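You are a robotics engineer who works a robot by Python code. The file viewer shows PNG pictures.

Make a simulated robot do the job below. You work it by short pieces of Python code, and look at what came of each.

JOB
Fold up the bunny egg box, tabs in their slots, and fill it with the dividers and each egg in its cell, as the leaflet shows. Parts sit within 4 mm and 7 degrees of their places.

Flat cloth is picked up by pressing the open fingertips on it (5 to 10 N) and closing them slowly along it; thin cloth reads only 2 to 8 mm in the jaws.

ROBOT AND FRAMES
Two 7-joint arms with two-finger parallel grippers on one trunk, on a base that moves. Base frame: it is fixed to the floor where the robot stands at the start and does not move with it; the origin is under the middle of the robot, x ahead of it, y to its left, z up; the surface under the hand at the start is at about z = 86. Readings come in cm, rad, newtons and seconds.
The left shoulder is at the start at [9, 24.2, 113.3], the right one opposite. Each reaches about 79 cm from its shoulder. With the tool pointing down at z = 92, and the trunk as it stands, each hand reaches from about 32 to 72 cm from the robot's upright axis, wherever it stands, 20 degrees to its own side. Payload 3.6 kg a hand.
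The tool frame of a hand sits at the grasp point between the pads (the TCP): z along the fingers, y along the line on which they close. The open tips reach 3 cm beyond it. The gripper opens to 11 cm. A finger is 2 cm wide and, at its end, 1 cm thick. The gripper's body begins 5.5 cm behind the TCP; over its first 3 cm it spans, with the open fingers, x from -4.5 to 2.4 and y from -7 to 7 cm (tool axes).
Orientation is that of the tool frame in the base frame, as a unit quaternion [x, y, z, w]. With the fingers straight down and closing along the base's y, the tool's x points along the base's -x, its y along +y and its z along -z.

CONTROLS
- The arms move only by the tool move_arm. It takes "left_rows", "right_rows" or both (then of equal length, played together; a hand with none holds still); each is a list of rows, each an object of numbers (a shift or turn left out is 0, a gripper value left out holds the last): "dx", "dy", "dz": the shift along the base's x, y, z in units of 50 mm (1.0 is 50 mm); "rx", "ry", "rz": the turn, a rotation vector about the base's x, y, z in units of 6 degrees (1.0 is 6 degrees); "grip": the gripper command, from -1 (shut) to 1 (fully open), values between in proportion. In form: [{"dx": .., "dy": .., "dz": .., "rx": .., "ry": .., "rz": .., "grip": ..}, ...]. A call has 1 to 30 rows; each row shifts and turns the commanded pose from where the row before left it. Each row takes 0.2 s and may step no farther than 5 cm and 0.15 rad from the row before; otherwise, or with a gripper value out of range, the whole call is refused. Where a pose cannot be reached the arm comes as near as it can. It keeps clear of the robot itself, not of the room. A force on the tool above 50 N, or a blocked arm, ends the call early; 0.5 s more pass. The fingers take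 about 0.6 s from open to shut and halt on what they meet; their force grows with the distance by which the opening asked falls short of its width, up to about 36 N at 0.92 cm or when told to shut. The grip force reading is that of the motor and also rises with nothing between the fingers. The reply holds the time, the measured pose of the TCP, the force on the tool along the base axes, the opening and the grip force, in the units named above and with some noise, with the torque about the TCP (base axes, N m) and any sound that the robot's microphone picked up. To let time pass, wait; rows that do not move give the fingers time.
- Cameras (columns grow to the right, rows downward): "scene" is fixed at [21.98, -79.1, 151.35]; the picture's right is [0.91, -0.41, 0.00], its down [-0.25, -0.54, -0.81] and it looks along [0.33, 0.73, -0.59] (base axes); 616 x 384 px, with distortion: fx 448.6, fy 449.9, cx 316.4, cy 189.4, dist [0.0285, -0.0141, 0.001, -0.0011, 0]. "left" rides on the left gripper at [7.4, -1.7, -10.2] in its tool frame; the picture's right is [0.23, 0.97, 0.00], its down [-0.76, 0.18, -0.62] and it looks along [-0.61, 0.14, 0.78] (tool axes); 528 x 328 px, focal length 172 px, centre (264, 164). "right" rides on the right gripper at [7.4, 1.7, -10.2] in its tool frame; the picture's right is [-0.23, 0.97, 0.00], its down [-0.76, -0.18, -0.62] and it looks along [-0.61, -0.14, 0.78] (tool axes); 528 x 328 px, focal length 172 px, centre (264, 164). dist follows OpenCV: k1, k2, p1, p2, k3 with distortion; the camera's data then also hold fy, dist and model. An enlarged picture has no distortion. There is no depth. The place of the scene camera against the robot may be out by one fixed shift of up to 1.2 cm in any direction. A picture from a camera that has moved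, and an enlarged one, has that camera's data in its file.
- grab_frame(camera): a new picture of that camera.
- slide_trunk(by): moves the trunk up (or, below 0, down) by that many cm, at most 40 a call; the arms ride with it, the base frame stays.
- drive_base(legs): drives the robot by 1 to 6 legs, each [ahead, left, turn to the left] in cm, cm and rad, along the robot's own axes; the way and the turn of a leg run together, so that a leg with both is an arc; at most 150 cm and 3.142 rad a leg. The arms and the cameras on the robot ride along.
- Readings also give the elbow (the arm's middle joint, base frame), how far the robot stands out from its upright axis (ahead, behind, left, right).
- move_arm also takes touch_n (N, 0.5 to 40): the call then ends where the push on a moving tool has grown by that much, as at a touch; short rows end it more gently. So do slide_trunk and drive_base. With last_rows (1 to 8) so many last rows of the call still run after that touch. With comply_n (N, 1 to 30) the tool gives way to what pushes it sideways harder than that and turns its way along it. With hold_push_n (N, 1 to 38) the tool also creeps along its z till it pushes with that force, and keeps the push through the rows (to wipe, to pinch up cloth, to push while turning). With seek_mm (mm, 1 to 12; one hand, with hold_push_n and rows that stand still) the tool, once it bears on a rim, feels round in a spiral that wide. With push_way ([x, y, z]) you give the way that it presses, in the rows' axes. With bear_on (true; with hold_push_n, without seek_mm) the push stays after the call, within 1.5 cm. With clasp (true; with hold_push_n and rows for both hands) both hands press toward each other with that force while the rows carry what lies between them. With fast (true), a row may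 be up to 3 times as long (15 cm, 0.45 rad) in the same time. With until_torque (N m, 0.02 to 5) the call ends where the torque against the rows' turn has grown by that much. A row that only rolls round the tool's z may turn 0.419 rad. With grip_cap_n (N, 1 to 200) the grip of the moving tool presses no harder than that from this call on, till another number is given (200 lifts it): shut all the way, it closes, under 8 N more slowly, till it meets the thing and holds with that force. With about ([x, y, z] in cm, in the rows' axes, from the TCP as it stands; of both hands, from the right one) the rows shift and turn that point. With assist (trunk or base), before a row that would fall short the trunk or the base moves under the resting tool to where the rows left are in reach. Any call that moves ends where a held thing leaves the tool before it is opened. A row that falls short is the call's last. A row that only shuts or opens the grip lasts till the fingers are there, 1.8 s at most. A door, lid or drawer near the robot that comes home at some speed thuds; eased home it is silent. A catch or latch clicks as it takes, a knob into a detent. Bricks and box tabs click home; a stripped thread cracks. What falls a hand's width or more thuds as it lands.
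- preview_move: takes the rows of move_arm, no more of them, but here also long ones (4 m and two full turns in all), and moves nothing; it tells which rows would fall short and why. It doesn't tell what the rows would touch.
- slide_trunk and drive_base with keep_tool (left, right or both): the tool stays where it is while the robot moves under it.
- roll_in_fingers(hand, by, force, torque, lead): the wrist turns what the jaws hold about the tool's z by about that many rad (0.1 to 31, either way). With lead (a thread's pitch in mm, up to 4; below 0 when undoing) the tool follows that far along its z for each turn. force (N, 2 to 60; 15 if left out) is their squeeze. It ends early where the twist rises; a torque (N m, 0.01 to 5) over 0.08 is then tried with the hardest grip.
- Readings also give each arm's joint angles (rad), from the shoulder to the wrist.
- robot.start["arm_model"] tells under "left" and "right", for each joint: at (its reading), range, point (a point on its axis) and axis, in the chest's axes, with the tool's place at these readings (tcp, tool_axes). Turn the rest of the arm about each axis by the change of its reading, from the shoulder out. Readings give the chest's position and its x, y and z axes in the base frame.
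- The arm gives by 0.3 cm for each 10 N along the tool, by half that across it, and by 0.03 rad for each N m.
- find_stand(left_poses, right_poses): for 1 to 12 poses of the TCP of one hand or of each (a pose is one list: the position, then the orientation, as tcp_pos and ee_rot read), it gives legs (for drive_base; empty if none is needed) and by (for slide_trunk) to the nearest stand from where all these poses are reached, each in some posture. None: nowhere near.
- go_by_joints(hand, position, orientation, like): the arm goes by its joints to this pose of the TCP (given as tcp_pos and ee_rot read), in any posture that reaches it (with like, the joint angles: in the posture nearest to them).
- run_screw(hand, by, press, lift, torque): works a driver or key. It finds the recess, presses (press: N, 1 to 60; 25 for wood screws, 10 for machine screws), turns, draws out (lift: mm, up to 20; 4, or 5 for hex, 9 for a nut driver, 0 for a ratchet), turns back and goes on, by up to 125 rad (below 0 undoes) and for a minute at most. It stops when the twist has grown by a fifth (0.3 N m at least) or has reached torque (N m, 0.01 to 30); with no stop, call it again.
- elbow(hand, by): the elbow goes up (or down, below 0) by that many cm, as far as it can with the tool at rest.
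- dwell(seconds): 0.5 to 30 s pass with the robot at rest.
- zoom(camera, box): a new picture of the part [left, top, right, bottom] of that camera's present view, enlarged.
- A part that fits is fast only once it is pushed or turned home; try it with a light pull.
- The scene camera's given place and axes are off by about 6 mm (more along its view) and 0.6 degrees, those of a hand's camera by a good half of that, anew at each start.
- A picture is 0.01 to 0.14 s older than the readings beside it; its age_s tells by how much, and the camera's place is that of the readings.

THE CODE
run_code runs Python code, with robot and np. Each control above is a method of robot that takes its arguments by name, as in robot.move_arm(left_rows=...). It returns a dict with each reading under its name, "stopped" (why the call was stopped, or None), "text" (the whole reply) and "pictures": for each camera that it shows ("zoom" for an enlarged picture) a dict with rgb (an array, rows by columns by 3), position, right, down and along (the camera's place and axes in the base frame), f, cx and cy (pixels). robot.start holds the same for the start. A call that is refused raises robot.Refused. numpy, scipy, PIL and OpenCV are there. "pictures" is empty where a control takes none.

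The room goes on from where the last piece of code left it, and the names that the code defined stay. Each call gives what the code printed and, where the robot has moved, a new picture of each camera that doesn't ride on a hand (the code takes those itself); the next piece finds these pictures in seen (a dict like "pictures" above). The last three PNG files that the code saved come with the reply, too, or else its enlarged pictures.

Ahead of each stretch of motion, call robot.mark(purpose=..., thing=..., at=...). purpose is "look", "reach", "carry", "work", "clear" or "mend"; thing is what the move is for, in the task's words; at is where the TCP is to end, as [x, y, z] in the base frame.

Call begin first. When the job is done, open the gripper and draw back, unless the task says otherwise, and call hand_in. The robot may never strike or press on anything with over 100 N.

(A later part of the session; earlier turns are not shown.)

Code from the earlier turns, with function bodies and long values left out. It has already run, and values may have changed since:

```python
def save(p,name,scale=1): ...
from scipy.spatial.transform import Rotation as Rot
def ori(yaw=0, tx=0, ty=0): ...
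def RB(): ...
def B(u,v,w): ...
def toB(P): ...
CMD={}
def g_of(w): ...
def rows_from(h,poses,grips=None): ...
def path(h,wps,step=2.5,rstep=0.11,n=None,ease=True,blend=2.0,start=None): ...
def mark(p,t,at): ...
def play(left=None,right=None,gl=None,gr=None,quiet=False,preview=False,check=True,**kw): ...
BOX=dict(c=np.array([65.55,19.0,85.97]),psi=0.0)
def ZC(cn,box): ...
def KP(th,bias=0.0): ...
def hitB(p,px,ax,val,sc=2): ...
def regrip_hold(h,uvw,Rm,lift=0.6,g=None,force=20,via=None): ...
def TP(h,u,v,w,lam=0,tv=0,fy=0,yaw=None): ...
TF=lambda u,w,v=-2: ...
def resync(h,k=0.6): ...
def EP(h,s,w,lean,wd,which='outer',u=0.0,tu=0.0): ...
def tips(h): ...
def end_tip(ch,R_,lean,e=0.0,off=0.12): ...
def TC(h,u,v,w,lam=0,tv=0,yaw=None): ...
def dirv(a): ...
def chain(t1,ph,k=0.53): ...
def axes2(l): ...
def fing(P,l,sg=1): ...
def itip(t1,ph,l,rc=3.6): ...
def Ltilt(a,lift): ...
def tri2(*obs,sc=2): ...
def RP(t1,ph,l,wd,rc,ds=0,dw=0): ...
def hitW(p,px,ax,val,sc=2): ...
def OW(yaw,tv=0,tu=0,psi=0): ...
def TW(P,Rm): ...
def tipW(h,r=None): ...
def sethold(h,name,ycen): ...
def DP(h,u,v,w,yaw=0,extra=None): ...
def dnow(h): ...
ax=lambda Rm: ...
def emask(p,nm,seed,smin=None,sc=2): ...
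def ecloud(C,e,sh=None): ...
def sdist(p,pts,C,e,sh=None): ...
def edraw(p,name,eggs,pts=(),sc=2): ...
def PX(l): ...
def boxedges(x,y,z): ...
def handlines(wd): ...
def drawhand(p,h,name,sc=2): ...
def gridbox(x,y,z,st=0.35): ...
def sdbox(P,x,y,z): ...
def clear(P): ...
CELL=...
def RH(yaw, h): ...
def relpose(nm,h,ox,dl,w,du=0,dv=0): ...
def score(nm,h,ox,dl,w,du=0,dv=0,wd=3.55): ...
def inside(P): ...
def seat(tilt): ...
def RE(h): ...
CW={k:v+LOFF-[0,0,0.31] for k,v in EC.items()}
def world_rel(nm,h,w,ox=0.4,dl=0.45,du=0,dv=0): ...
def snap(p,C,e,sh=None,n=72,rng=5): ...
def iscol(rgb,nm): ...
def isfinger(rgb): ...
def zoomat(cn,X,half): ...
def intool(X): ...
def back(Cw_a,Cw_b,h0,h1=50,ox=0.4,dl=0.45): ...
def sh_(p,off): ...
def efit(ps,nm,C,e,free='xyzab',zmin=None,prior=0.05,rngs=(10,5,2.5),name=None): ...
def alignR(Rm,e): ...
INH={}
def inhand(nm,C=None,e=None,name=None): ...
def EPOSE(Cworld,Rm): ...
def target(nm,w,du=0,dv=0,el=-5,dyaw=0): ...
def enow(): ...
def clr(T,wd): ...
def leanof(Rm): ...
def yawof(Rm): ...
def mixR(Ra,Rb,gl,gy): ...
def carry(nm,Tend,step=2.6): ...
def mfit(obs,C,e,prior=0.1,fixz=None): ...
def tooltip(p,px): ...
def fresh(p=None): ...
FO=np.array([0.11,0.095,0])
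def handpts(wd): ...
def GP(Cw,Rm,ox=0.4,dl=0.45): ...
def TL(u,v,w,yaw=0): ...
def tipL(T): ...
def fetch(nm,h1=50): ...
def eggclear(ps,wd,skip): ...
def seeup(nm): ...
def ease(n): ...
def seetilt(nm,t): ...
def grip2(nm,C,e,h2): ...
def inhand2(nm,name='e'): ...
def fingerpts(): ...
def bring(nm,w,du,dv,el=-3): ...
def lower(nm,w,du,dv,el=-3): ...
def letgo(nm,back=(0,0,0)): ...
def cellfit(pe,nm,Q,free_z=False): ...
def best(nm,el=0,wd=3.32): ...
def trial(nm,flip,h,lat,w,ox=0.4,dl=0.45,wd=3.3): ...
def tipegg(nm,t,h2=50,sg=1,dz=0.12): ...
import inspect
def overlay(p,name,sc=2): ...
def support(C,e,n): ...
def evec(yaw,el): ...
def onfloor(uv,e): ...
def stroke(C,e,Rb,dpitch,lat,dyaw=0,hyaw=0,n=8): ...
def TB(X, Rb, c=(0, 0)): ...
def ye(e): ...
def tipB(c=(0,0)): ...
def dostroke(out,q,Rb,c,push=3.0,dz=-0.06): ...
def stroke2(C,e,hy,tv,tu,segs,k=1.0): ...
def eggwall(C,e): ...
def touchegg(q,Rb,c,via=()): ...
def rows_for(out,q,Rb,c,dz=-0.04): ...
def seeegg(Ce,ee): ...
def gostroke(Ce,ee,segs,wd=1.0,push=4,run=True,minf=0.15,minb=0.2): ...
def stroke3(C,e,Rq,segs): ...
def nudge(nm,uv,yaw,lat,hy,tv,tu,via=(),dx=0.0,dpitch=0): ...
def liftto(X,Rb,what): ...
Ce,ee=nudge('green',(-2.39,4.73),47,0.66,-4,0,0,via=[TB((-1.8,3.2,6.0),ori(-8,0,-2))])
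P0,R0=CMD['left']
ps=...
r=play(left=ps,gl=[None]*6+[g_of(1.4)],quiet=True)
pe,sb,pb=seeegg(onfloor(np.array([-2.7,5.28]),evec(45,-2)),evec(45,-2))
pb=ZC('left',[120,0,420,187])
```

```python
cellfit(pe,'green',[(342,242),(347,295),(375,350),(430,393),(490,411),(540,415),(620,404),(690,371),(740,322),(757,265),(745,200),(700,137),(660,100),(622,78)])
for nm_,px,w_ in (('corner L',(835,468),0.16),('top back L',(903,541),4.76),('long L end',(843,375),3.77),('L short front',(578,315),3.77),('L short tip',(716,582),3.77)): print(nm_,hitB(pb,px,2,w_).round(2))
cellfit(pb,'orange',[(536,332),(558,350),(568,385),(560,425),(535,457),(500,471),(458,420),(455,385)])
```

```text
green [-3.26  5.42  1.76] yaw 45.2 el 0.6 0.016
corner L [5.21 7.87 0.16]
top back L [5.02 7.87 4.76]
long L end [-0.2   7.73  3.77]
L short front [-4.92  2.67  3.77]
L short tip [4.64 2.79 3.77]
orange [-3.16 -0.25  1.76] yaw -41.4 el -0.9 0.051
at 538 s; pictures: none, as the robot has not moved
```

```python
BOX['c']=B(-0.1,0,0)
def twistdrag(nm,uv,yaw,d,Rb,c,wd,tw,push=3.0,via=(),run=True):
    """tw: [(hand turn deg, share of the shift, rows)]"""
    e=evec(yaw,-1); C=onfloor(np.array(uv),e); q=support(C,e,-Rb.apply([0,0,1])); pf=support(C,e,np.array([0,0,-1.])); d=np.r_[d,0]
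    out=[]; a0=0; s0=0
    for a1,s1,n in tw:
        for x in np.linspace(0,1,n+1)[1:]:
            Rz=Rot.from_euler('z',a0+(a1-a0)*x,degrees=True); out.append((pf+Rz.apply(q-pf)+d*(s0+(s1-s0)*x),Rz*Rb))
        a0,s0=a1,s1
    cl=[clr(TB(q-[0,0,0.15],Rb,c),wd)]+[clr(TB(o[0]-[0,0,0.15],o[1],c),wd) for o in out]; f=[min(x[0].values()) for x in cl]; b=min(x[1] for x in cl); print(nm,'clear',f,b)
    if not run: return min(f),b
    assert min(f)>0.13 and b>0.3
    mark('mend',nm+' egg (ease it to its place)',TB(*out[-1],c)[0])
    ps=path('left',list(via)+[TB(q+[0,0,0.7],Rb,c)],step=1.3,rstep=0.12,blend=1.0); print('way',min(min(clr(p,wd)[0].values()) for p in ps),min(clr(p,wd)[1] for p in ps))
    r=play(left=ps,quiet=True); fresh()
    r=play(left=[TB(q+[0,0,z],Rb,c) for z in (0.3,0.1,-0.03,-0.14,-0.25,-0.36,-0.47,-0.58)],touch_n=2.0,quiet=True); fresh()
    print(r['stopped'],r['left_contact_force'],(tipB(c)-q).round(2)); assert r['stopped'] and abs(tipB(c)[2]-q[2]+0.12)<0.3
    PS=rows_for(out,q,Rb,c,dz=-0.05)
    r=play(left=PS+PS[-1:],hold_push_n=push,quiet=True); fresh(); print(r['stopped'],r['left_contact_force'],(CMD['left'][0]-PS[-1][0]).round(2))
    return C+d,e
def hover(z,wd=1.4):
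    P0,R0=CMD['left']; ps=[(P0+[0,0,h],R0) for h in (0.1,0.35,0.5*z+0.2,z)]; print('way',min(min(clr(p,wd)[0].values()) for p in ps),min(clr(p,wd)[1] for p in ps)); play(left=ps,quiet=True); fresh()
Ce,ee=twistdrag('orange',(-3.05,-0.25),-44,(0.38,0.30),ori(-45,0,0),np.array([0.28,0]),1.4,[(18,0.3,3),(-18,0.8,6),(-2,1,3)])
pe,sb,pb=seeegg(Ce,ee)
```

```text
orange clear [0.25, 0.29, 0.34, 0.39, 0.39, 0.36, 0.31, 0.28, 0.27, 0.27, 0.29, 0.33, 0.4] 2.02
way 0.25 2.55
stopped in row 7 (left hand): the force on the tool changed by as much as was asked; the commanded pose now lies on the row's line, as far along as the tool got [0.0, 0.2, 0.5] [-0.03  0.02 -0.07]
None [-0.3, -0.6, 3.8] [-0.04  0.05  0.01]
at 544 s; pictures: scene, e0.png, sb.png, pb.png
```

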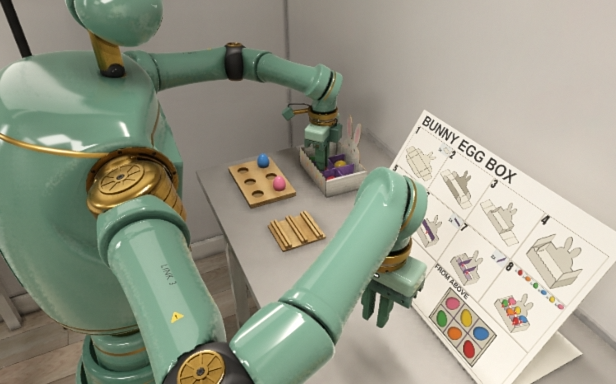

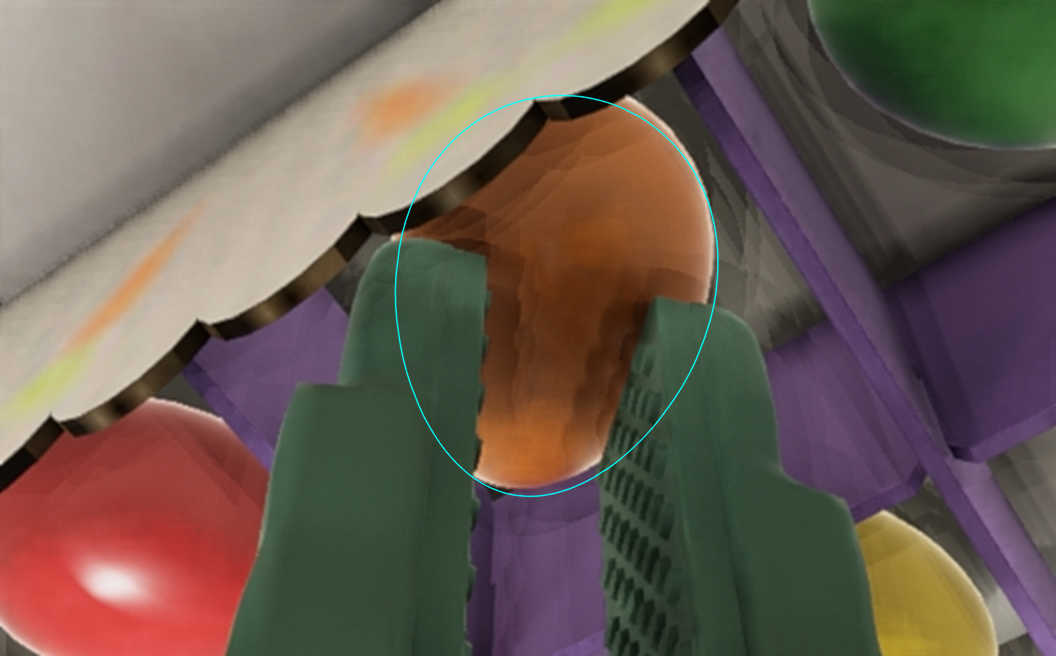

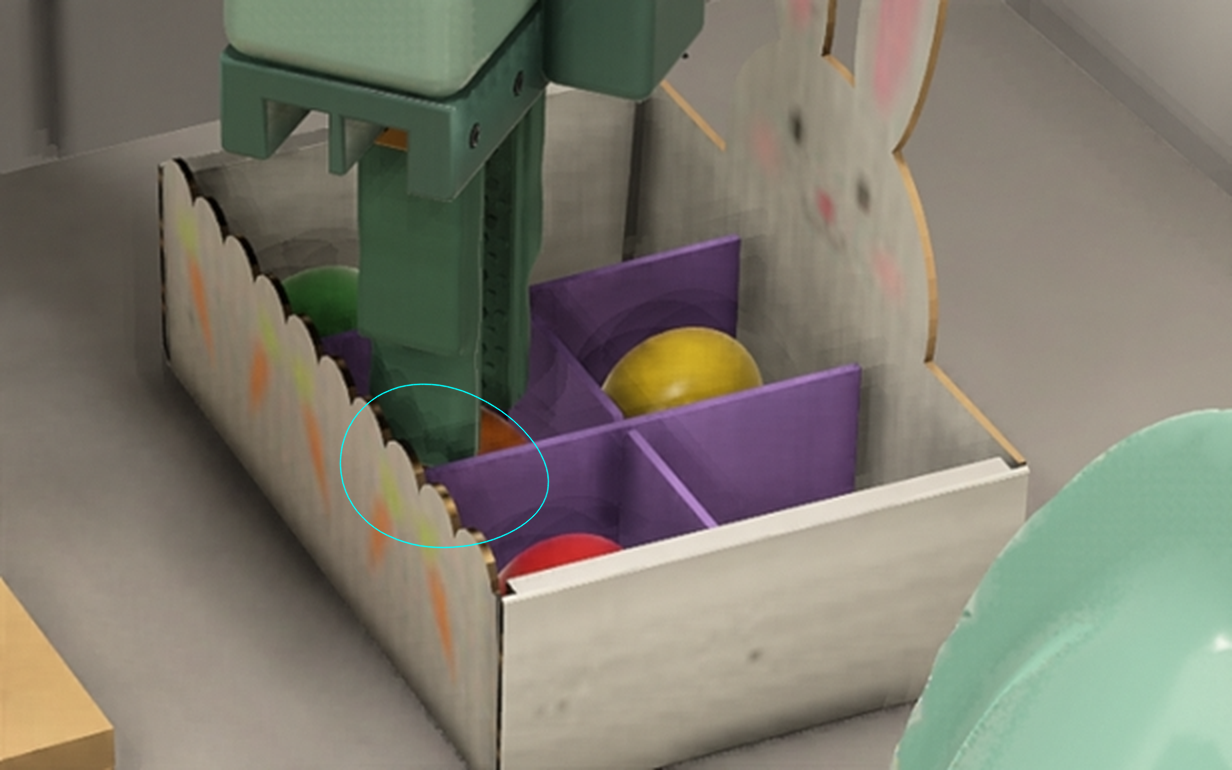

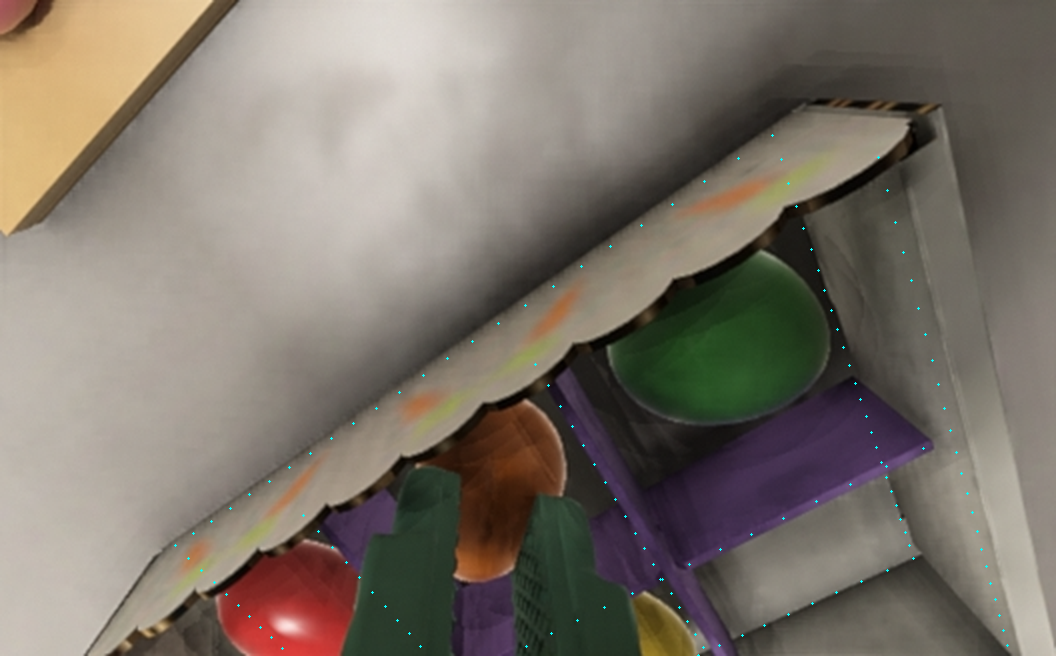

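```python
P0,R0=CMD['left']; ps=[(P0+[0,0,z],R0) for z in (0.1,0.35,1.0)]+path('left',[TB((-2.5,0.2,5.6),ori(-50,0,0)),TB((-2.0,1.2,6.8),ori(-58,0,0))],step=1.8,rstep=0.12,start=(P0+[0,0,1.0],R0),blend=1.2)
print([min(clr(p,1.4)[0].values()) for i,p in enumerate(ps)],min(clr(p,1.4)[1] for p in ps))
mark('clear','orange egg',ps[-1][0]); r=play(left=ps,quiet=True)
pe,sb,pb=seeegg(onfloor(np.array([-2.7,0]),evec(-45,-2)),evec(-45,-2))
pb=ZC('left',[140,20,420,195]); overlay(pb,'pb.png')
```

```text
[0.41, 0.41, 0.52, 0.67, 0.93, 1.42, 1.82] 1.38
at 545 s; pictures: scene, e0.png, sb.png, pb.png
```

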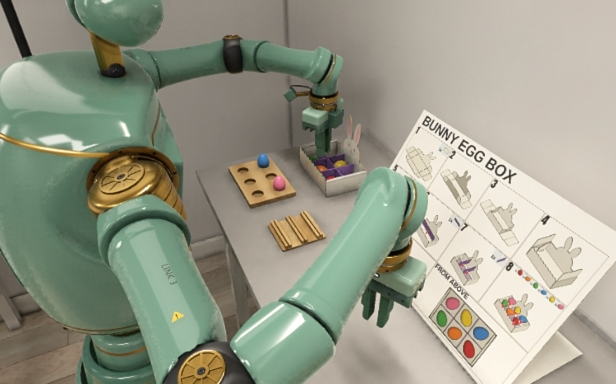

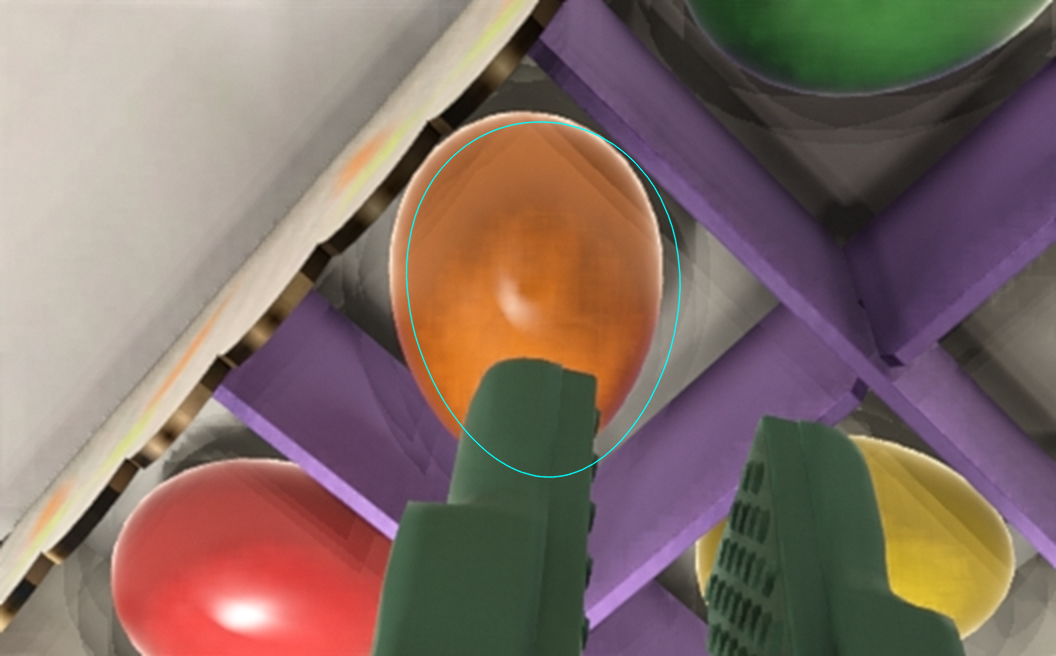

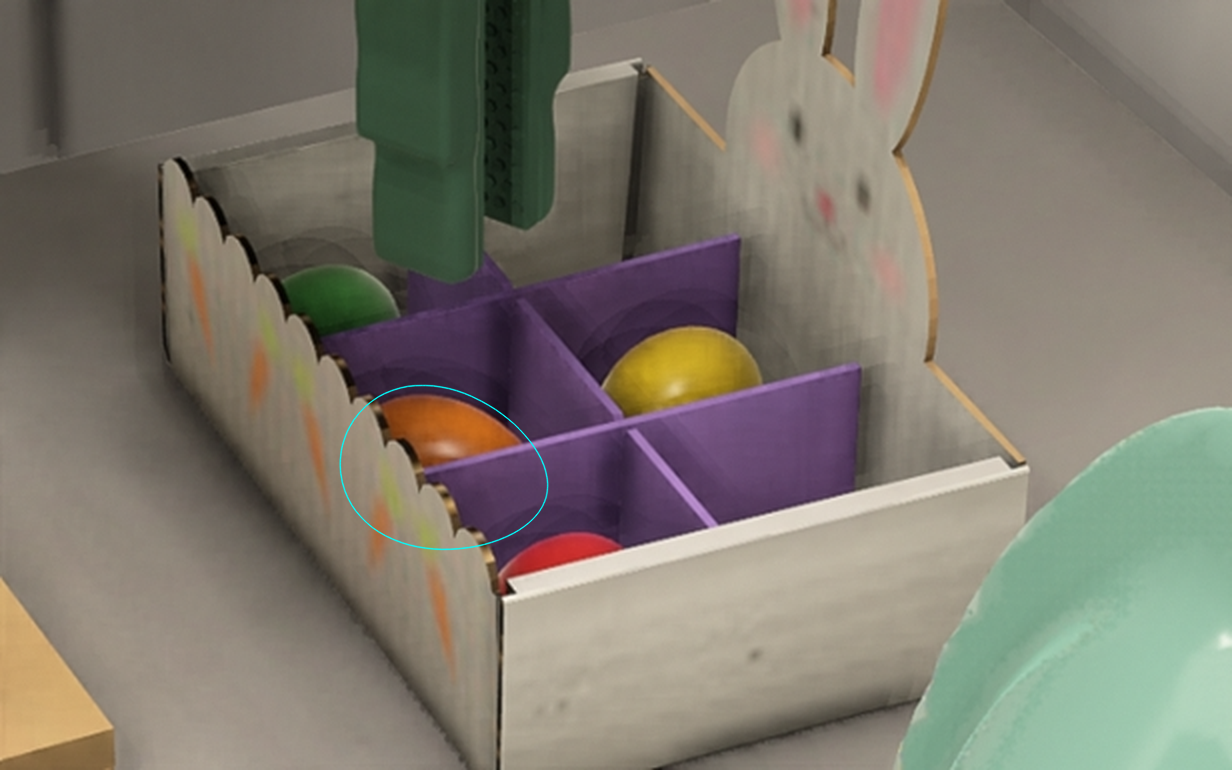

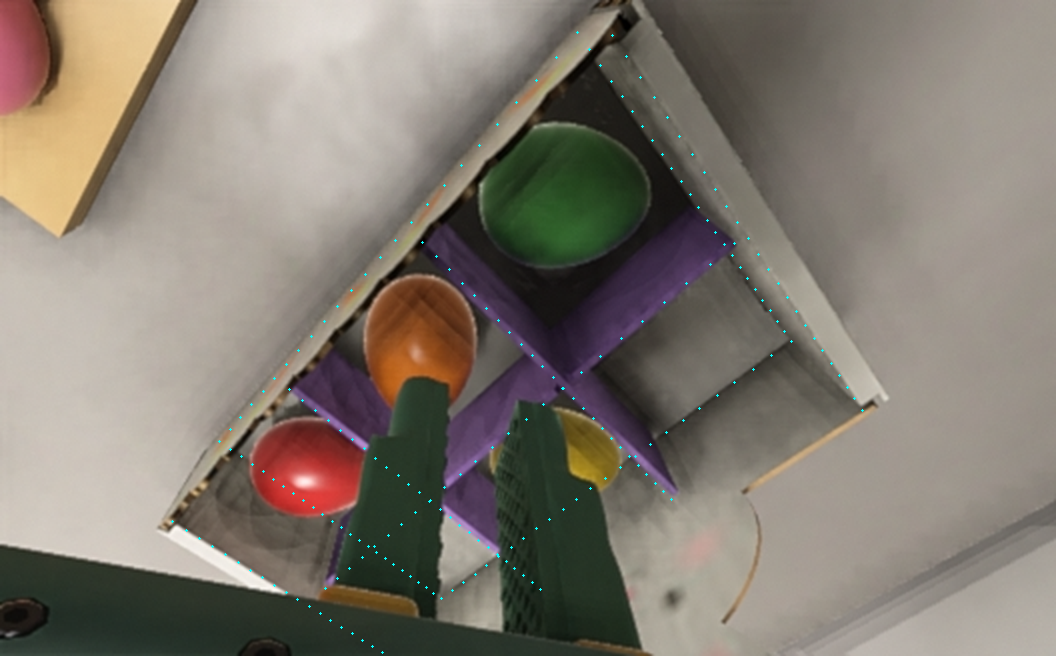

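```python
cellfit(pe,'orange',[(458,436),(420,380),(396,315),(390,260),(402,200),(440,143),(485,117),(530,111),(580,124),(628,163),(656,220),(663,280),(652,345),(625,400),(600,430)])
cellfit(pb,'green',[(530,127),(565,122),(605,133),(638,162),(651,195),(638,228),(600,257),(555,269),(510,255),(486,225),(479,190)])
for nm_,px,w_ in (('corner L',(790,340),0.16),('top back L',(862,404),4.76),('long L end',(735,244),3.77),('L short front',(424,243),3.77),('L short tip',(677,491),3.77),('R short front',(293,389),3.77)): print(nm_,hitB(pb,px,2,w_).round(2))
```

```text
orange [-2.93 -0.06  1.76] yaw -48.2 el -3.9 0.02
green [-3.11  5.45  1.76] yaw 43.3 el -1.1 0.061
corner L [5.26 7.85 0.16]
top back L [5.15 7.93 4.76]
long L end [-0.08  7.71  3.77]
L short front [-5.16  2.61  3.77]
L short tip [4.87 2.9  3.77]
R short front [-5.14 -2.52  3.77]
at 545 s; pictures: none, as the robot has not moved
```

```python
import io,contextlib
def quietly(f,*a,**k):
    with contextlib.redirect_stdout(io.StringIO()): return f(*a,**k)
res=[]
for hy in (-55,-65,-75,-90):
  for wd in (1.1,1.4):
    for cx in (0,0.3,0.55):
      for tw in ([(18,0.3,3),(-18,0.8,6),(4,1,3)],[(-18,0.3,3),(18,0.8,6),(-1,1,3)]):
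        f,b=quietly(twistdrag,'green',(-3.12,5.44),44,(0.48,-0.16),ori(hy,0,0),np.array([cx,0]),wd,[(a,s,2) for a,s,n in tw],run=False); res.append((f,hy,wd,cx,tw[0][0],b))
for x in sorted(res,key=lambda x:-x[0])[:40]: print(x)
```

```text
(0.27, -90, 1.1, 0.3, 18, 2.35)
(0.27, -90, 1.1, 0.55, 18, 2.23)
(0.26, -75, 1.1, 0.55, 18, 1.89)
(0.25, -90, 1.1, 0, 18, 2.37)
(0.23, -90, 1.1, 0, -18, 2.27)
(0.21, -55, 1.1, 0.3, 18, 2.11)
(0.21, -55, 1.1, 0.3, -18, 2.37)
(0.2, -75, 1.1, 0.3, 18, 2.03)
(0.2, -75, 1.1, 0.3, -18, 2.03)
(0.19, -65, 1.1, 0.55, 18, 1.95)
(0.18, -65, 1.1, 0.3, 18, 2.07)
(0.18, -65, 1.1, 0.3, -18, 2.21)
(0.18, -75, 1.1, 0.55, -18, 1.97)
(0.16, -90, 1.4, 0.3, 18, 2.35)
(0.16, -90, 1.4, 0.55, 18, 2.23)
(0.14, -90, 1.1, 0.3, -18, 2.1)
(0.12, -65, 1.1, 0.55, -18, 2.01)
(0.12, -75, 1.1, 0, 18, 2.22)
(0.12, -75, 1.1, 0, -18, 2.13)
(0.12, -75, 1.4, 0.55, 18, 1.89)
(0.11, -55, 1.1, 0.55, 18, 2.01)
(0.11, -55, 1.1, 0.55, -18, 2.25)
(0.1, -65, 1.4, 0.55, 18, 1.95)
(0.1, -75, 1.4, 0.55, -18, 1.97)
(0.1, -90, 1.4, 0, 18, 2.37)
(0.09, -55, 1.4, 0.3, 18, 2.11)
(0.09, -55, 1.4, 0.3, -18, 2.37)
(0.09, -90, 1.4, 0, -18, 2.27)
(0.06, -90, 1.1, 0.55, -18, 1.98)
(0.05, -65, 1.1, 0, 18, 2.24)
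(0.05, -65, 1.1, 0, -18, 2.46)
(0.05, -75, 1.4, 0.3, 18, 2.03)
(0.05, -75, 1.4, 0.3, -18, 2.03)
(0.04, -55, 1.1, 0, 18, 2.27)
(0.04, -55, 1.1, 0, -18, 2.52)
(0.04, -65, 1.4, 0.3, 18, 2.07)
(0.04, -65, 1.4, 0.3, -18, 2.21)
(0.02, -65, 1.4, 0.55, -18, 2.01)
(0.01, -55, 1.4, 0.55, 18, 2.01)
(0.0, -55, 1.4, 0.55, -18, 2.25)
at 545 s; pictures: none, as the robot has not moved
```

```python
src=inspect.getsource(twistdrag).replace("r=play(left=ps,quiet=True); fresh()","r=play(left=ps,gl=g_of(wd),quiet=True); fresh()"); exec(src)
Ce,ee=twistdrag('green',(-3.12,5.44),44,(0.5,-0.16),ori(-90,0,0),np.array([0.3,0]),1.08,[(20,0.3,3),(-20,0.8,6),(5,1,4)],via=[TB((-2.6,4.2,6.6),ori(-82,0,0)),TB((-3.1,5.0,5.5),ori(-90,0,0))])
P0,R0=CMD['left']; ps=[(P0+[0,0,z],R0) for z in (0.1,0.35,1.0)]+path('left',[TB((-2.3,4.4,5.6),ori(-78,0,0)),TB((-1.2,2.4,6.9),ori(-52,0,-5))],step=1.8,rstep=0.12,start=(P0+[0,0,1.0],R0),blend=1.2)
print([min(clr(p,1.1)[0].values()) for i,p in enumerate(ps)],min(clr(p,1.1)[1] for p in ps))
mark('clear','green egg',ps[-1][0]); r=play(left=ps,quiet=True)
pe,sb,pb=seeegg(onfloor(np.array([-2.7,5.28]),evec(45,-2)),evec(45,-2))
pb=ZC('left',[130,20,410,195]); overlay(pb,'pb.png')
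```

```text
green clear [0.27, 0.27, 0.27, 0.27, 0.27, 0.28, 0.32, 0.28, 0.27, 0.27, 0.28, 0.33, 0.44, 0.44] 2.29
way 0.33 1.39
stopped in row 5 (left hand): the force on the tool changed by as much as was asked; the commanded pose now lies on the row's line, as far along as the tool got [0.2, -0.4, 0.2] [ 0.06 -0.04 -0.06]
None [-1.3, -0.1, 2.2] [-0.22  0.02  0.07]
[0.53, 0.6, 0.6, 0.85, 1.16, 1.39, 1.62, 1.88, 2.14, 2.37, 2.55] 1.39
at 555 s; pictures: scene, e0.png, sb.png, pb.png
```

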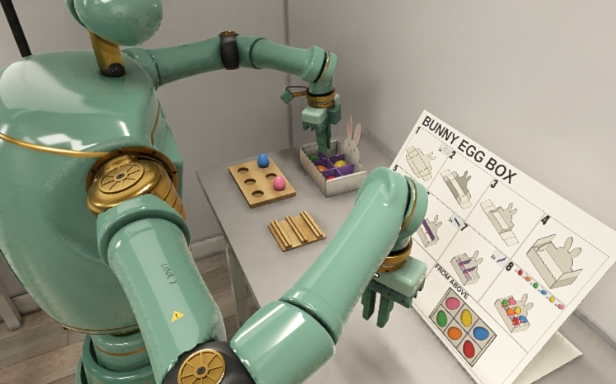

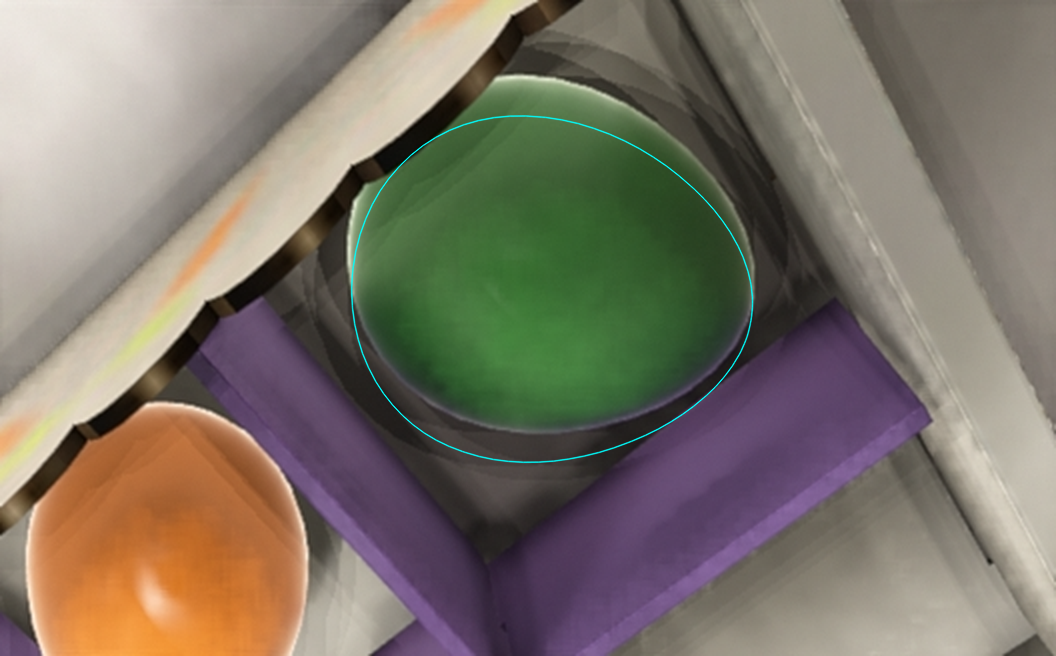

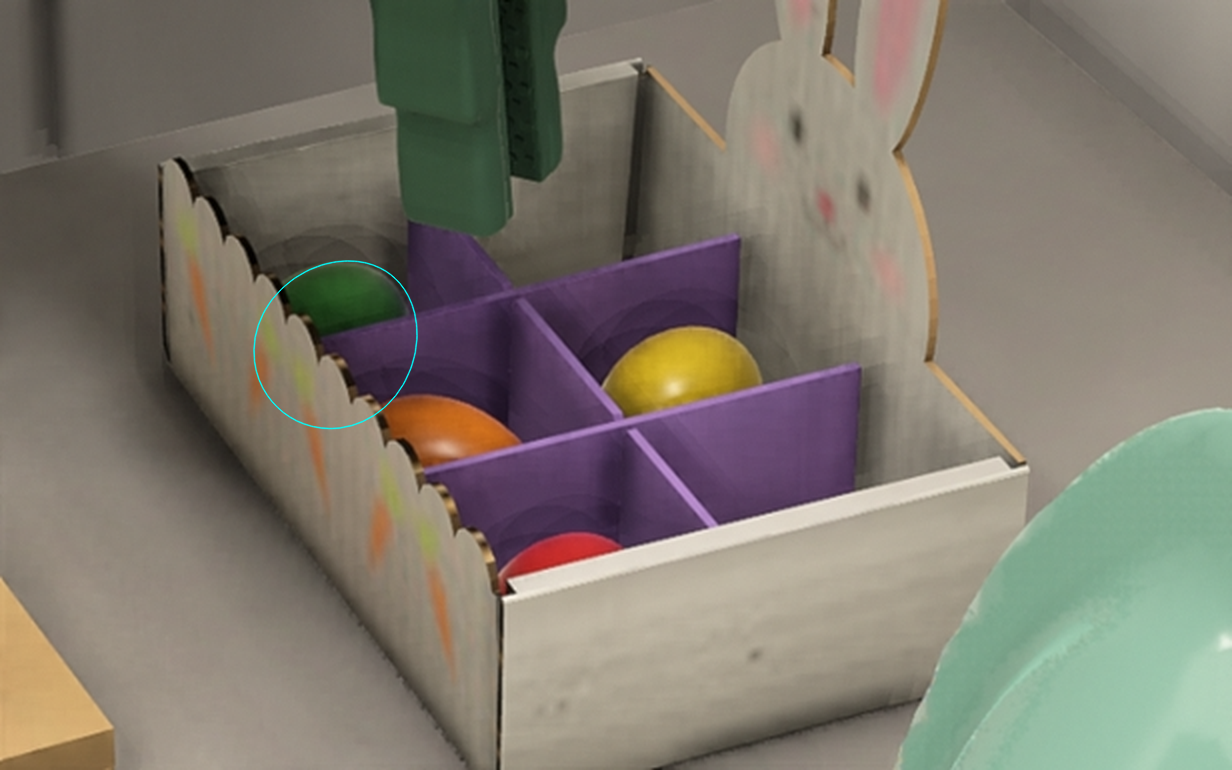

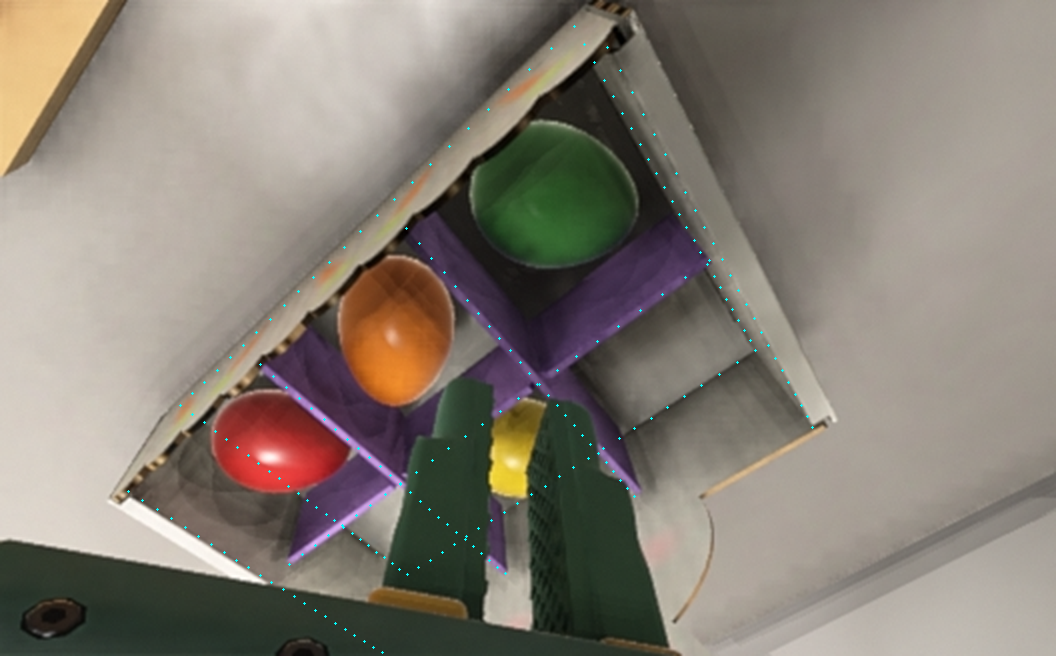

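```python
cellfit(pe,'green',[(362,186),(349,220),(349,270),(368,335),(410,387),(470,421),(535,433),(610,422),(680,392),(735,340),(754,280),(740,215),(695,155),(630,103),(570,79),(520,73),(495,77)])
cellfit(pb,'orange',[(397,255),(425,263),(446,287),(455,322),(446,362),(422,394),(395,406),(368,393),(346,360),(338,322),(347,283),(370,262)])
cellfit(pb,'red',[(250,391),(225,406),(211,435),(220,465),(250,487),(285,493),(320,483),(345,462),(285,392)])
for nm_,px,w_ in (('corner L',(754,351),0.16),('top back L',(815,425),4.76),('long L end',(711,262),3.77),('long R end',(290,561),3.77),('L short front',(408,238),3.77),('L short tip',(639,491),3.77),('R short front',(263,368),3.77),('R short tip',(505,569),3.77)): print(nm_,hitB(pb,px,2,w_).round(2))
```

```text
green [-2.96  5.47  1.76] yaw 41.8 el -0.6 0.038
orange [-2.95 -0.12  1.76] yaw -48.9 el 2.7 0.034
red [-2.7  -5.46  1.76] yaw 47.7 el 11.2 0.033
corner L [5.3  7.82 0.16]
top back L [5.29 7.93 4.76]
long L end [-0.05  7.71  3.77]
long R end [-0.17 -7.58  3.77]
L short front [-5.02  2.49  3.77]
L short tip [4.92 2.82 3.77]
R short front [-5.08 -2.62  3.77]
R short tip [ 4.84 -2.46  3.77]
at 555 s; pictures: none, as the robot has not moved
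```

```python
res=[]
for hy in (-15,-5,5):
 for sd in (-3,3):
  for ln in (-20,-23):
   for wd in (1.1,1.4):
    for cx in (0.3,0.6):
      for tw in ([(16,0.3,3),(-16,0.8,6),(4,1,3)],[(-16,0.3,3),(16,0.8,6),(0,1,3)]):
        f,b=quietly(twistdrag,'yellow',(2.65,0.40),43,(-0.05,-0.5),Rot.from_euler('z',hy,degrees=True)*ori(0,sd,ln),np.array([cx,0]),wd,[(a,s,1) for a,s,n in tw],run=False); res.append((min(f,0.6*b),f,b,hy,sd,ln,wd,cx,tw[0][0]))
for x in sorted(res,key=lambda x:-x[0])[:14]: print(x)
```

```text
(0.44, 0.44, 1.01, -5, 3, -20, 1.1, 0.6, -16)
(0.43, 0.43, 1.6, -5, 3, -23, 1.1, 0.6, 16)
(0.42, 0.42, 1.03, -5, 3, -20, 1.1, 0.6, 16)
(0.4, 0.4, 1.58, -5, 3, -23, 1.1, 0.6, -16)
(0.38, 0.38, 0.73, -15, 3, -20, 1.1, 0.6, 16)
(0.38, 0.38, 1.4, 5, 3, -20, 1.1, 0.6, 16)
(0.35, 0.35, 2.0, 5, 3, -23, 1.1, 0.6, 16)
(0.34, 0.34, 0.69, -15, 3, -20, 1.1, 0.6, -16)
(0.32, 0.32, 1.25, -15, 3, -23, 1.1, 0.6, 16)
(0.32, 0.32, 1.22, -15, 3, -23, 1.1, 0.6, -16)
(0.31, 0.31, 1.6, -5, 3, -23, 1.4, 0.6, 16)
(0.3, 0.3, 1.27, -5, 3, -20, 1.1, 0.3, -16)
(0.3, 0.3, 1.37, 5, 3, -20, 1.1, 0.6, -16)
(0.29, 0.29, 1.01, -5, 3, -20, 1.4, 0.6, -16)
at 555 s; pictures: none, as the robot has not moved
```

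```python
Rb=Rot.from_euler('z',-5,degrees=True)*ori(0,3,-20)
Ce,ee=twistdrag('yellow',(2.66,0.40),43,(-0.22,-0.55),Rb,np.array([0.6,0]),1.4,[(-16,0.45,3),(17,0.9,5),(-1,1,3)],via=[TB((1.0,0.9,6.4),ori(-22,2,-15))])
P0,R0=CMD['left']; ps=[(P0+[0,0,z],R0) for z in (0.1,0.35,1.0)]+path('left',[TB((1.8,0.0,5.6),ori(-14,2,-15)),TB((1.6,-1.6,7.8),ori(-30,0,-10))],step=1.8,rstep=0.12,start=(P0+[0,0,1.0],R0),blend=1.2)
print([min(clr(p,1.4)[0].values()) for i,p in enumerate(ps)],min(clr(p,1.4)[1] for p in ps))
mark('clear','yellow egg',ps[-1][0]); r=play(left=ps,quiet=True)
pe,sb,pb=seeegg(onfloor(np.array([2.7,0]),evec(45,-2)),evec(45,-2))
pb=ZC('left',[130,10,410,185]); overlay(pb,'pb.png')
```

```text
yellow clear [0.41, 0.39, 0.39, 0.41, 0.41, 0.42, 0.45, 0.33, 0.18, 0.25, 0.33, 0.23] 1.08
way 0.44 1.54
stopped in row 7 (left hand): the force on the tool changed by as much as was asked; the commanded pose now lies on the row's line, as far along as the tool got [-0.3, 1.3, 0.0] [ 0.18  0.05 -0.1 ]
None [0.0, 0.4, 2.6] [-0.14  0.03  0.06]
[0.3, 0.36, 0.56, 0.92, 1.32, 1.89, 2.01, 1.97, 1.95] 1.58
at 564 s; pictures: scene, e0.png, sb.png, pb.png
```

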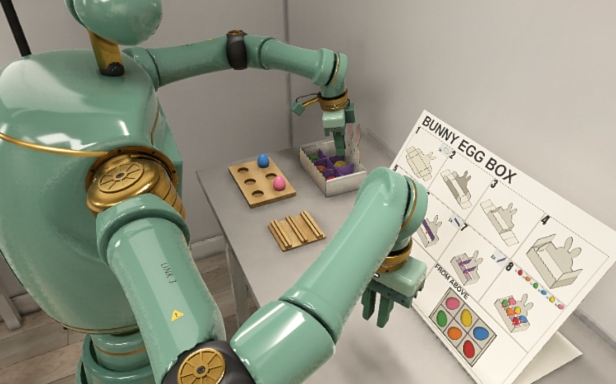

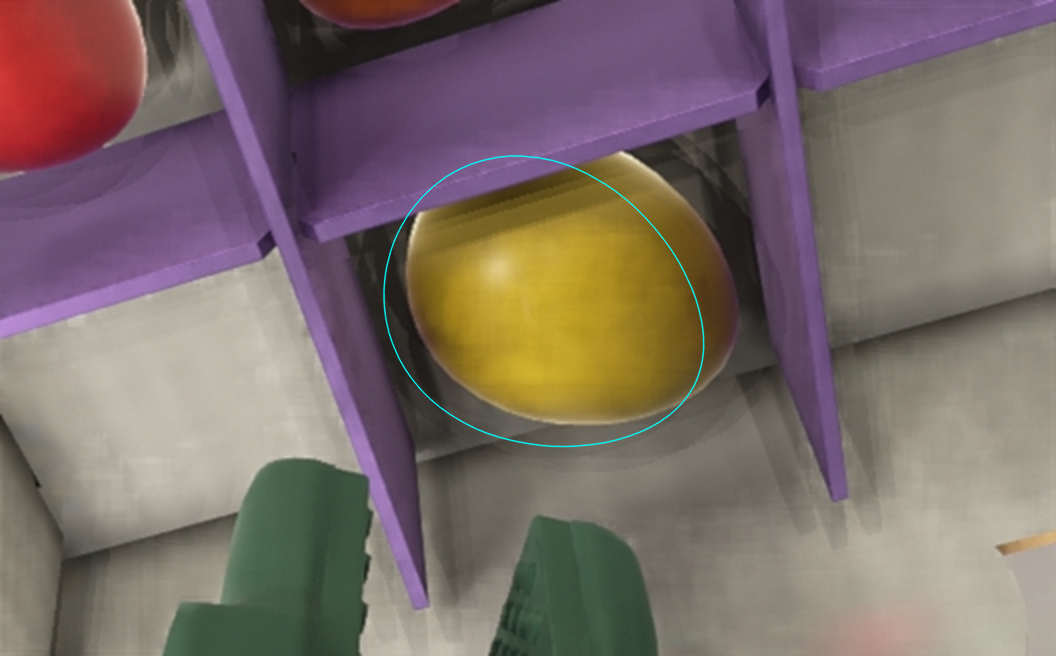

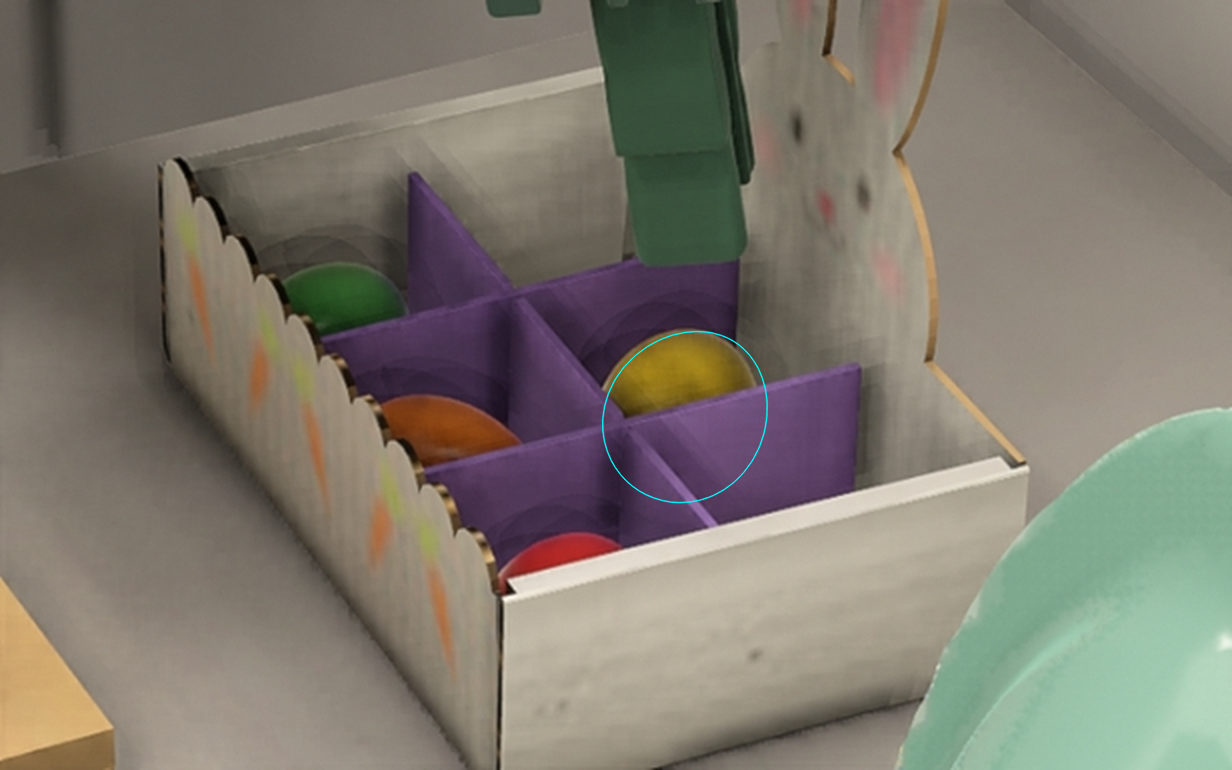

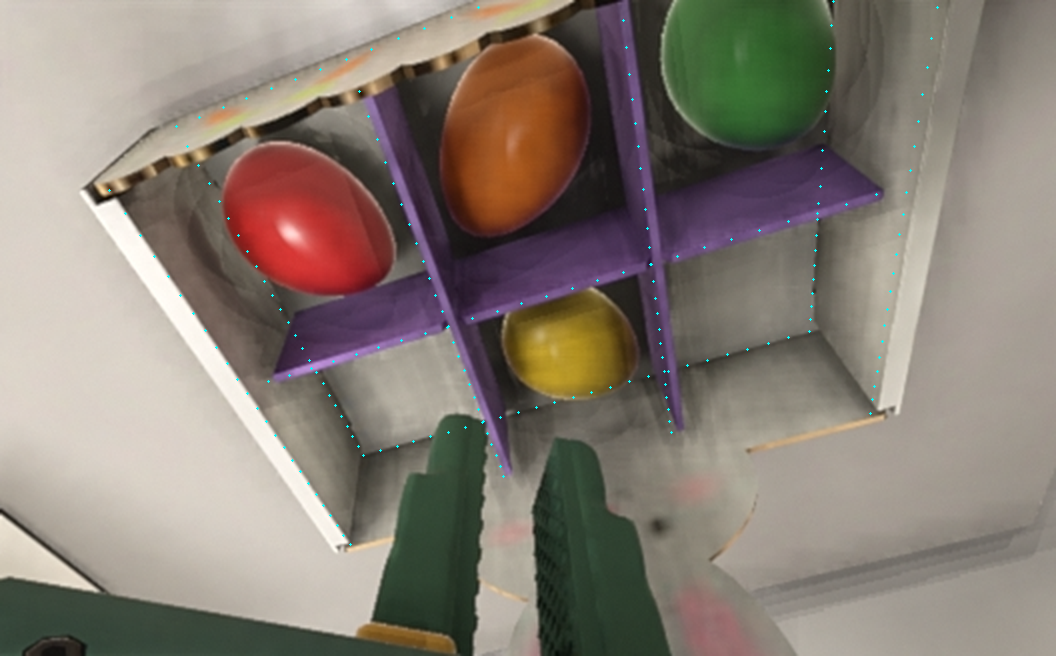

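```python
Qy=[(417,214),(407,260),(415,315),(448,370),(500,409),(560,423),(610,425),(670,412),(718,374),(739,322),(730,270),(697,215),(655,172),(622,152)]
C,e=cellfit(pe,'yellow',Qy)
Qs=[(603,386),(620,358),(650,337),(688,328),(722,335),(746,355),(756,378)]
C2,e2,err=mfit([(pe,Qy),(sb,Qs)],C,e,0.02,fixz=85.97+1.76); print('two views',toB(C2).round(2),ye(RB().inv().apply(e2)),err)
for nm_,px,w_ in (('corner L',(819,330),0.16),('corner R',(361,456),0.16),('top back L',(880,408),4.76),('top back R',(349,540),4.76),('long L end',(883,193),3.77),('long R end',(274,378),3.77),('L short front',(622,5),3.77),('L short tip',(679,429),3.77),('R short front',(369,98),3.77),('R short tip',(508,473),3.77)): print(nm_,hitB(pb,px,2,w_).round(2))
```

```text
yellow [2.49 0.39 1.76] yaw 50.7 el 4.2 0.03
two views [2.59 0.38 1.72] (np.float64(49.5), np.float64(-0.1)) 0.127
corner L [5.35 8.17 0.16]
corner R [ 5.31 -7.96  0.16]
top back L [5.23 8.11 4.76]
top back R [ 5.13 -7.8   4.76]
long L end [-0.1   7.86  3.77]
long R end [-0.16 -7.49  3.77]
L short front [-4.99  2.61  3.77]
L short tip [4.95 2.85 3.77]
R short front [-5.03 -2.46  3.77]
R short tip [ 4.93 -2.43  3.77]
at 564 s; pictures: none, as the robot has not moved
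```

```python
BOX['c']=B(-0.02,0.05,0)
pr=ZC('scene',[220,145,340,260]); save(pr,'pr.png',2)
def fetch(nm,h1=50,sg=1):
    P,Rm=CMD['left']; X0=tipL(CMD['left']); Cw=CW[nm]; Rg=RE(h1*sg); ox=0.35*sg; X1=tipL(GP(Cw,Rg,ox,6.5)); wp=[]
    for f,z,gl,gy in ((0.08,max(X0[2]+0.6,94.0),0.06,0.05),(0.45,95.0,0.5,0.5),(0.85,93.8,0.9,0.92)):
        X=X0+(X1-X0)*f; X[2]=z; Rq=mixR(Rm,Rg,gl,gy); wp.append((X-Rq.apply(FO+[0,0,2.94]),Rq))
    ps=path('left',wp+[GP(Cw,Rg,ox,6.0),GP(Cw,Rg,ox,2.2)],step=2.8,rstep=0.13,blend=2.0,ease=False)
    return ps+[GP(Cw,Rg,ox,d) for d in (1.2,0.5,0.1,0.0)]
def yawof(Rm):
    R0=Rot.from_rotvec(-leanof(Rm))*Rm*ori(0,0,0).inv(); a=np.degrees(R0.as_rotvec()[2]); return a-360 if a>80 else a
def target(nm,w,du=0,dv=0,el=-5,dyaw=0):
    u,v,yaw=CELL[nm]; ei=INH['e']; fl=ei[0]>0; h=np.degrees(np.arctan2(-ei[2],abs(ei[0])))-el; F=Rot.from_euler('z',180 if fl else 0,degrees=True)
    Rm=RB()*RH(yaw+dyaw,h)*F; ew=RB().inv().apply(Rm.apply(ei)); dy=np.degrees(np.arctan2(ew[1],ew[0]))-yaw-dyaw
    Rm=RB()*RH(yaw+dyaw-np.clip(dy,-3,3),h)*F
    return EPOSE(B(u+du,v+dv,w),Rm),h
ps=fetch('pink',50,-1); print(len(ps),min(min(min(clr(p,3.9)[0].values()),clr(p,3.9)[1]) for p in ps),eggclear(ps,4.2,'pink'))
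F_,Bd_=handpts(4.2); W_=np.vstack([p[0]+p[1].apply(Bd_) for p in ps]); m=W_[:,1]<1; print('lowest body over y<1',W_[m][np.argmin(W_[m,2])].round(1))
print(robot.preview_move(left_rows=rows_from('left',ps))['text'][:400])
for nm in ('pink','blue'):
  for a in (0,6,12,20,28,32):
    INH['e']=np.array([np.cos(np.radians(a)),0,np.sin(np.radians(a))]); INH['c']=FO+[-0.35,0,3.36]+0.31*INH['e']
    for w in np.arange(3.3,5.0,0.05):
        Tt,h=target(nm,w,-0.35,-0.35,-3); c_,b=clr(Tt,3.3); c0=clr(Tt,2.95)[0]
        if c_['div']>=0.2 and c0['div']>0.12: print(nm,'in hand',90+a,'w',round(w,2),'lean',round(h,1),c_,b); break
```

```text
17 2.33 0.45
lowest body over y<1 [49.2 -3.1 90.8]
left hand would fall short: row 11 (row 11: joint 5 at its end (1 is at the shoulder); short by 0.6 cm and 0.035 rad; another posture of the arm reaches the last pose; with assist the robot looks for a place from which the rows are in reach)
pink in hand 90 w 3.75 lean 3.0 {'div': 0.21, 'front': 5.01, 'end': 0.34, 'bunny': 0.25} 0.07
pink in hand 96 w 3.75 lean -3.0 {'div': 0.24, 'front': 4.79, 'end': 0.29, 'bunny': 0.3} 0.95
pink in hand 102 w 3.8 lean -9.0 {'div': 0.22, 'front': 4.58, 'end': 0.22, 'bunny': 0.33} 1.92
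pink in hand 110 w 3.9 lean -17.0 {'div': 0.22, 'front': 4.32, 'end': 0.14, 'bunny': 0.39} 3.16
pink in hand 118 w 4.0 lean -25.0 {'div': 0.23, 'front': 4.04, 'end': 0.07, 'bunny': 0.47} 4.32
pink in hand 122 w 4.05 lean -29.0 {'div': 0.23, 'front': 3.89, 'end': 0.04, 'bunny': 0.53} 4.95
blue in hand 90 w 3.7 lean 3.0 {'div': 0.24, 'front': 5.0, 'end': -0.3, 'bunny': 0.04} -0.41
blue in hand 96 w 3.75 lean -3.0 {'div': 0.24, 'front': 4.79, 'end': -0.33, 'bunny': 0.09} -0.5
blue in hand 102 w 3.8 lean -9.0 {'div': 0.22, 'front': 4.58, 'end': -0.35, 'bunny': 0.31} -0.47
blue in hand 110 w 3.9 lean -17.0 {'div': 0.22, 'front': 4.32, 'end': -0.18, 'bunny': 0.39} -0.4
blue in hand 118 w 4.0 lean -25.0 {'div': 0.23, 'front': 4.04, 'end': -0.04, 'bunny': 0.46} 0.55
blue in hand 122 w 4.05 lean -29.0 {'div': 0.23, 'front': 3.89, 'end': 0.07, 'bunny': 0.51} 1.15
at 564 s; pictures: scene, pr.png
```

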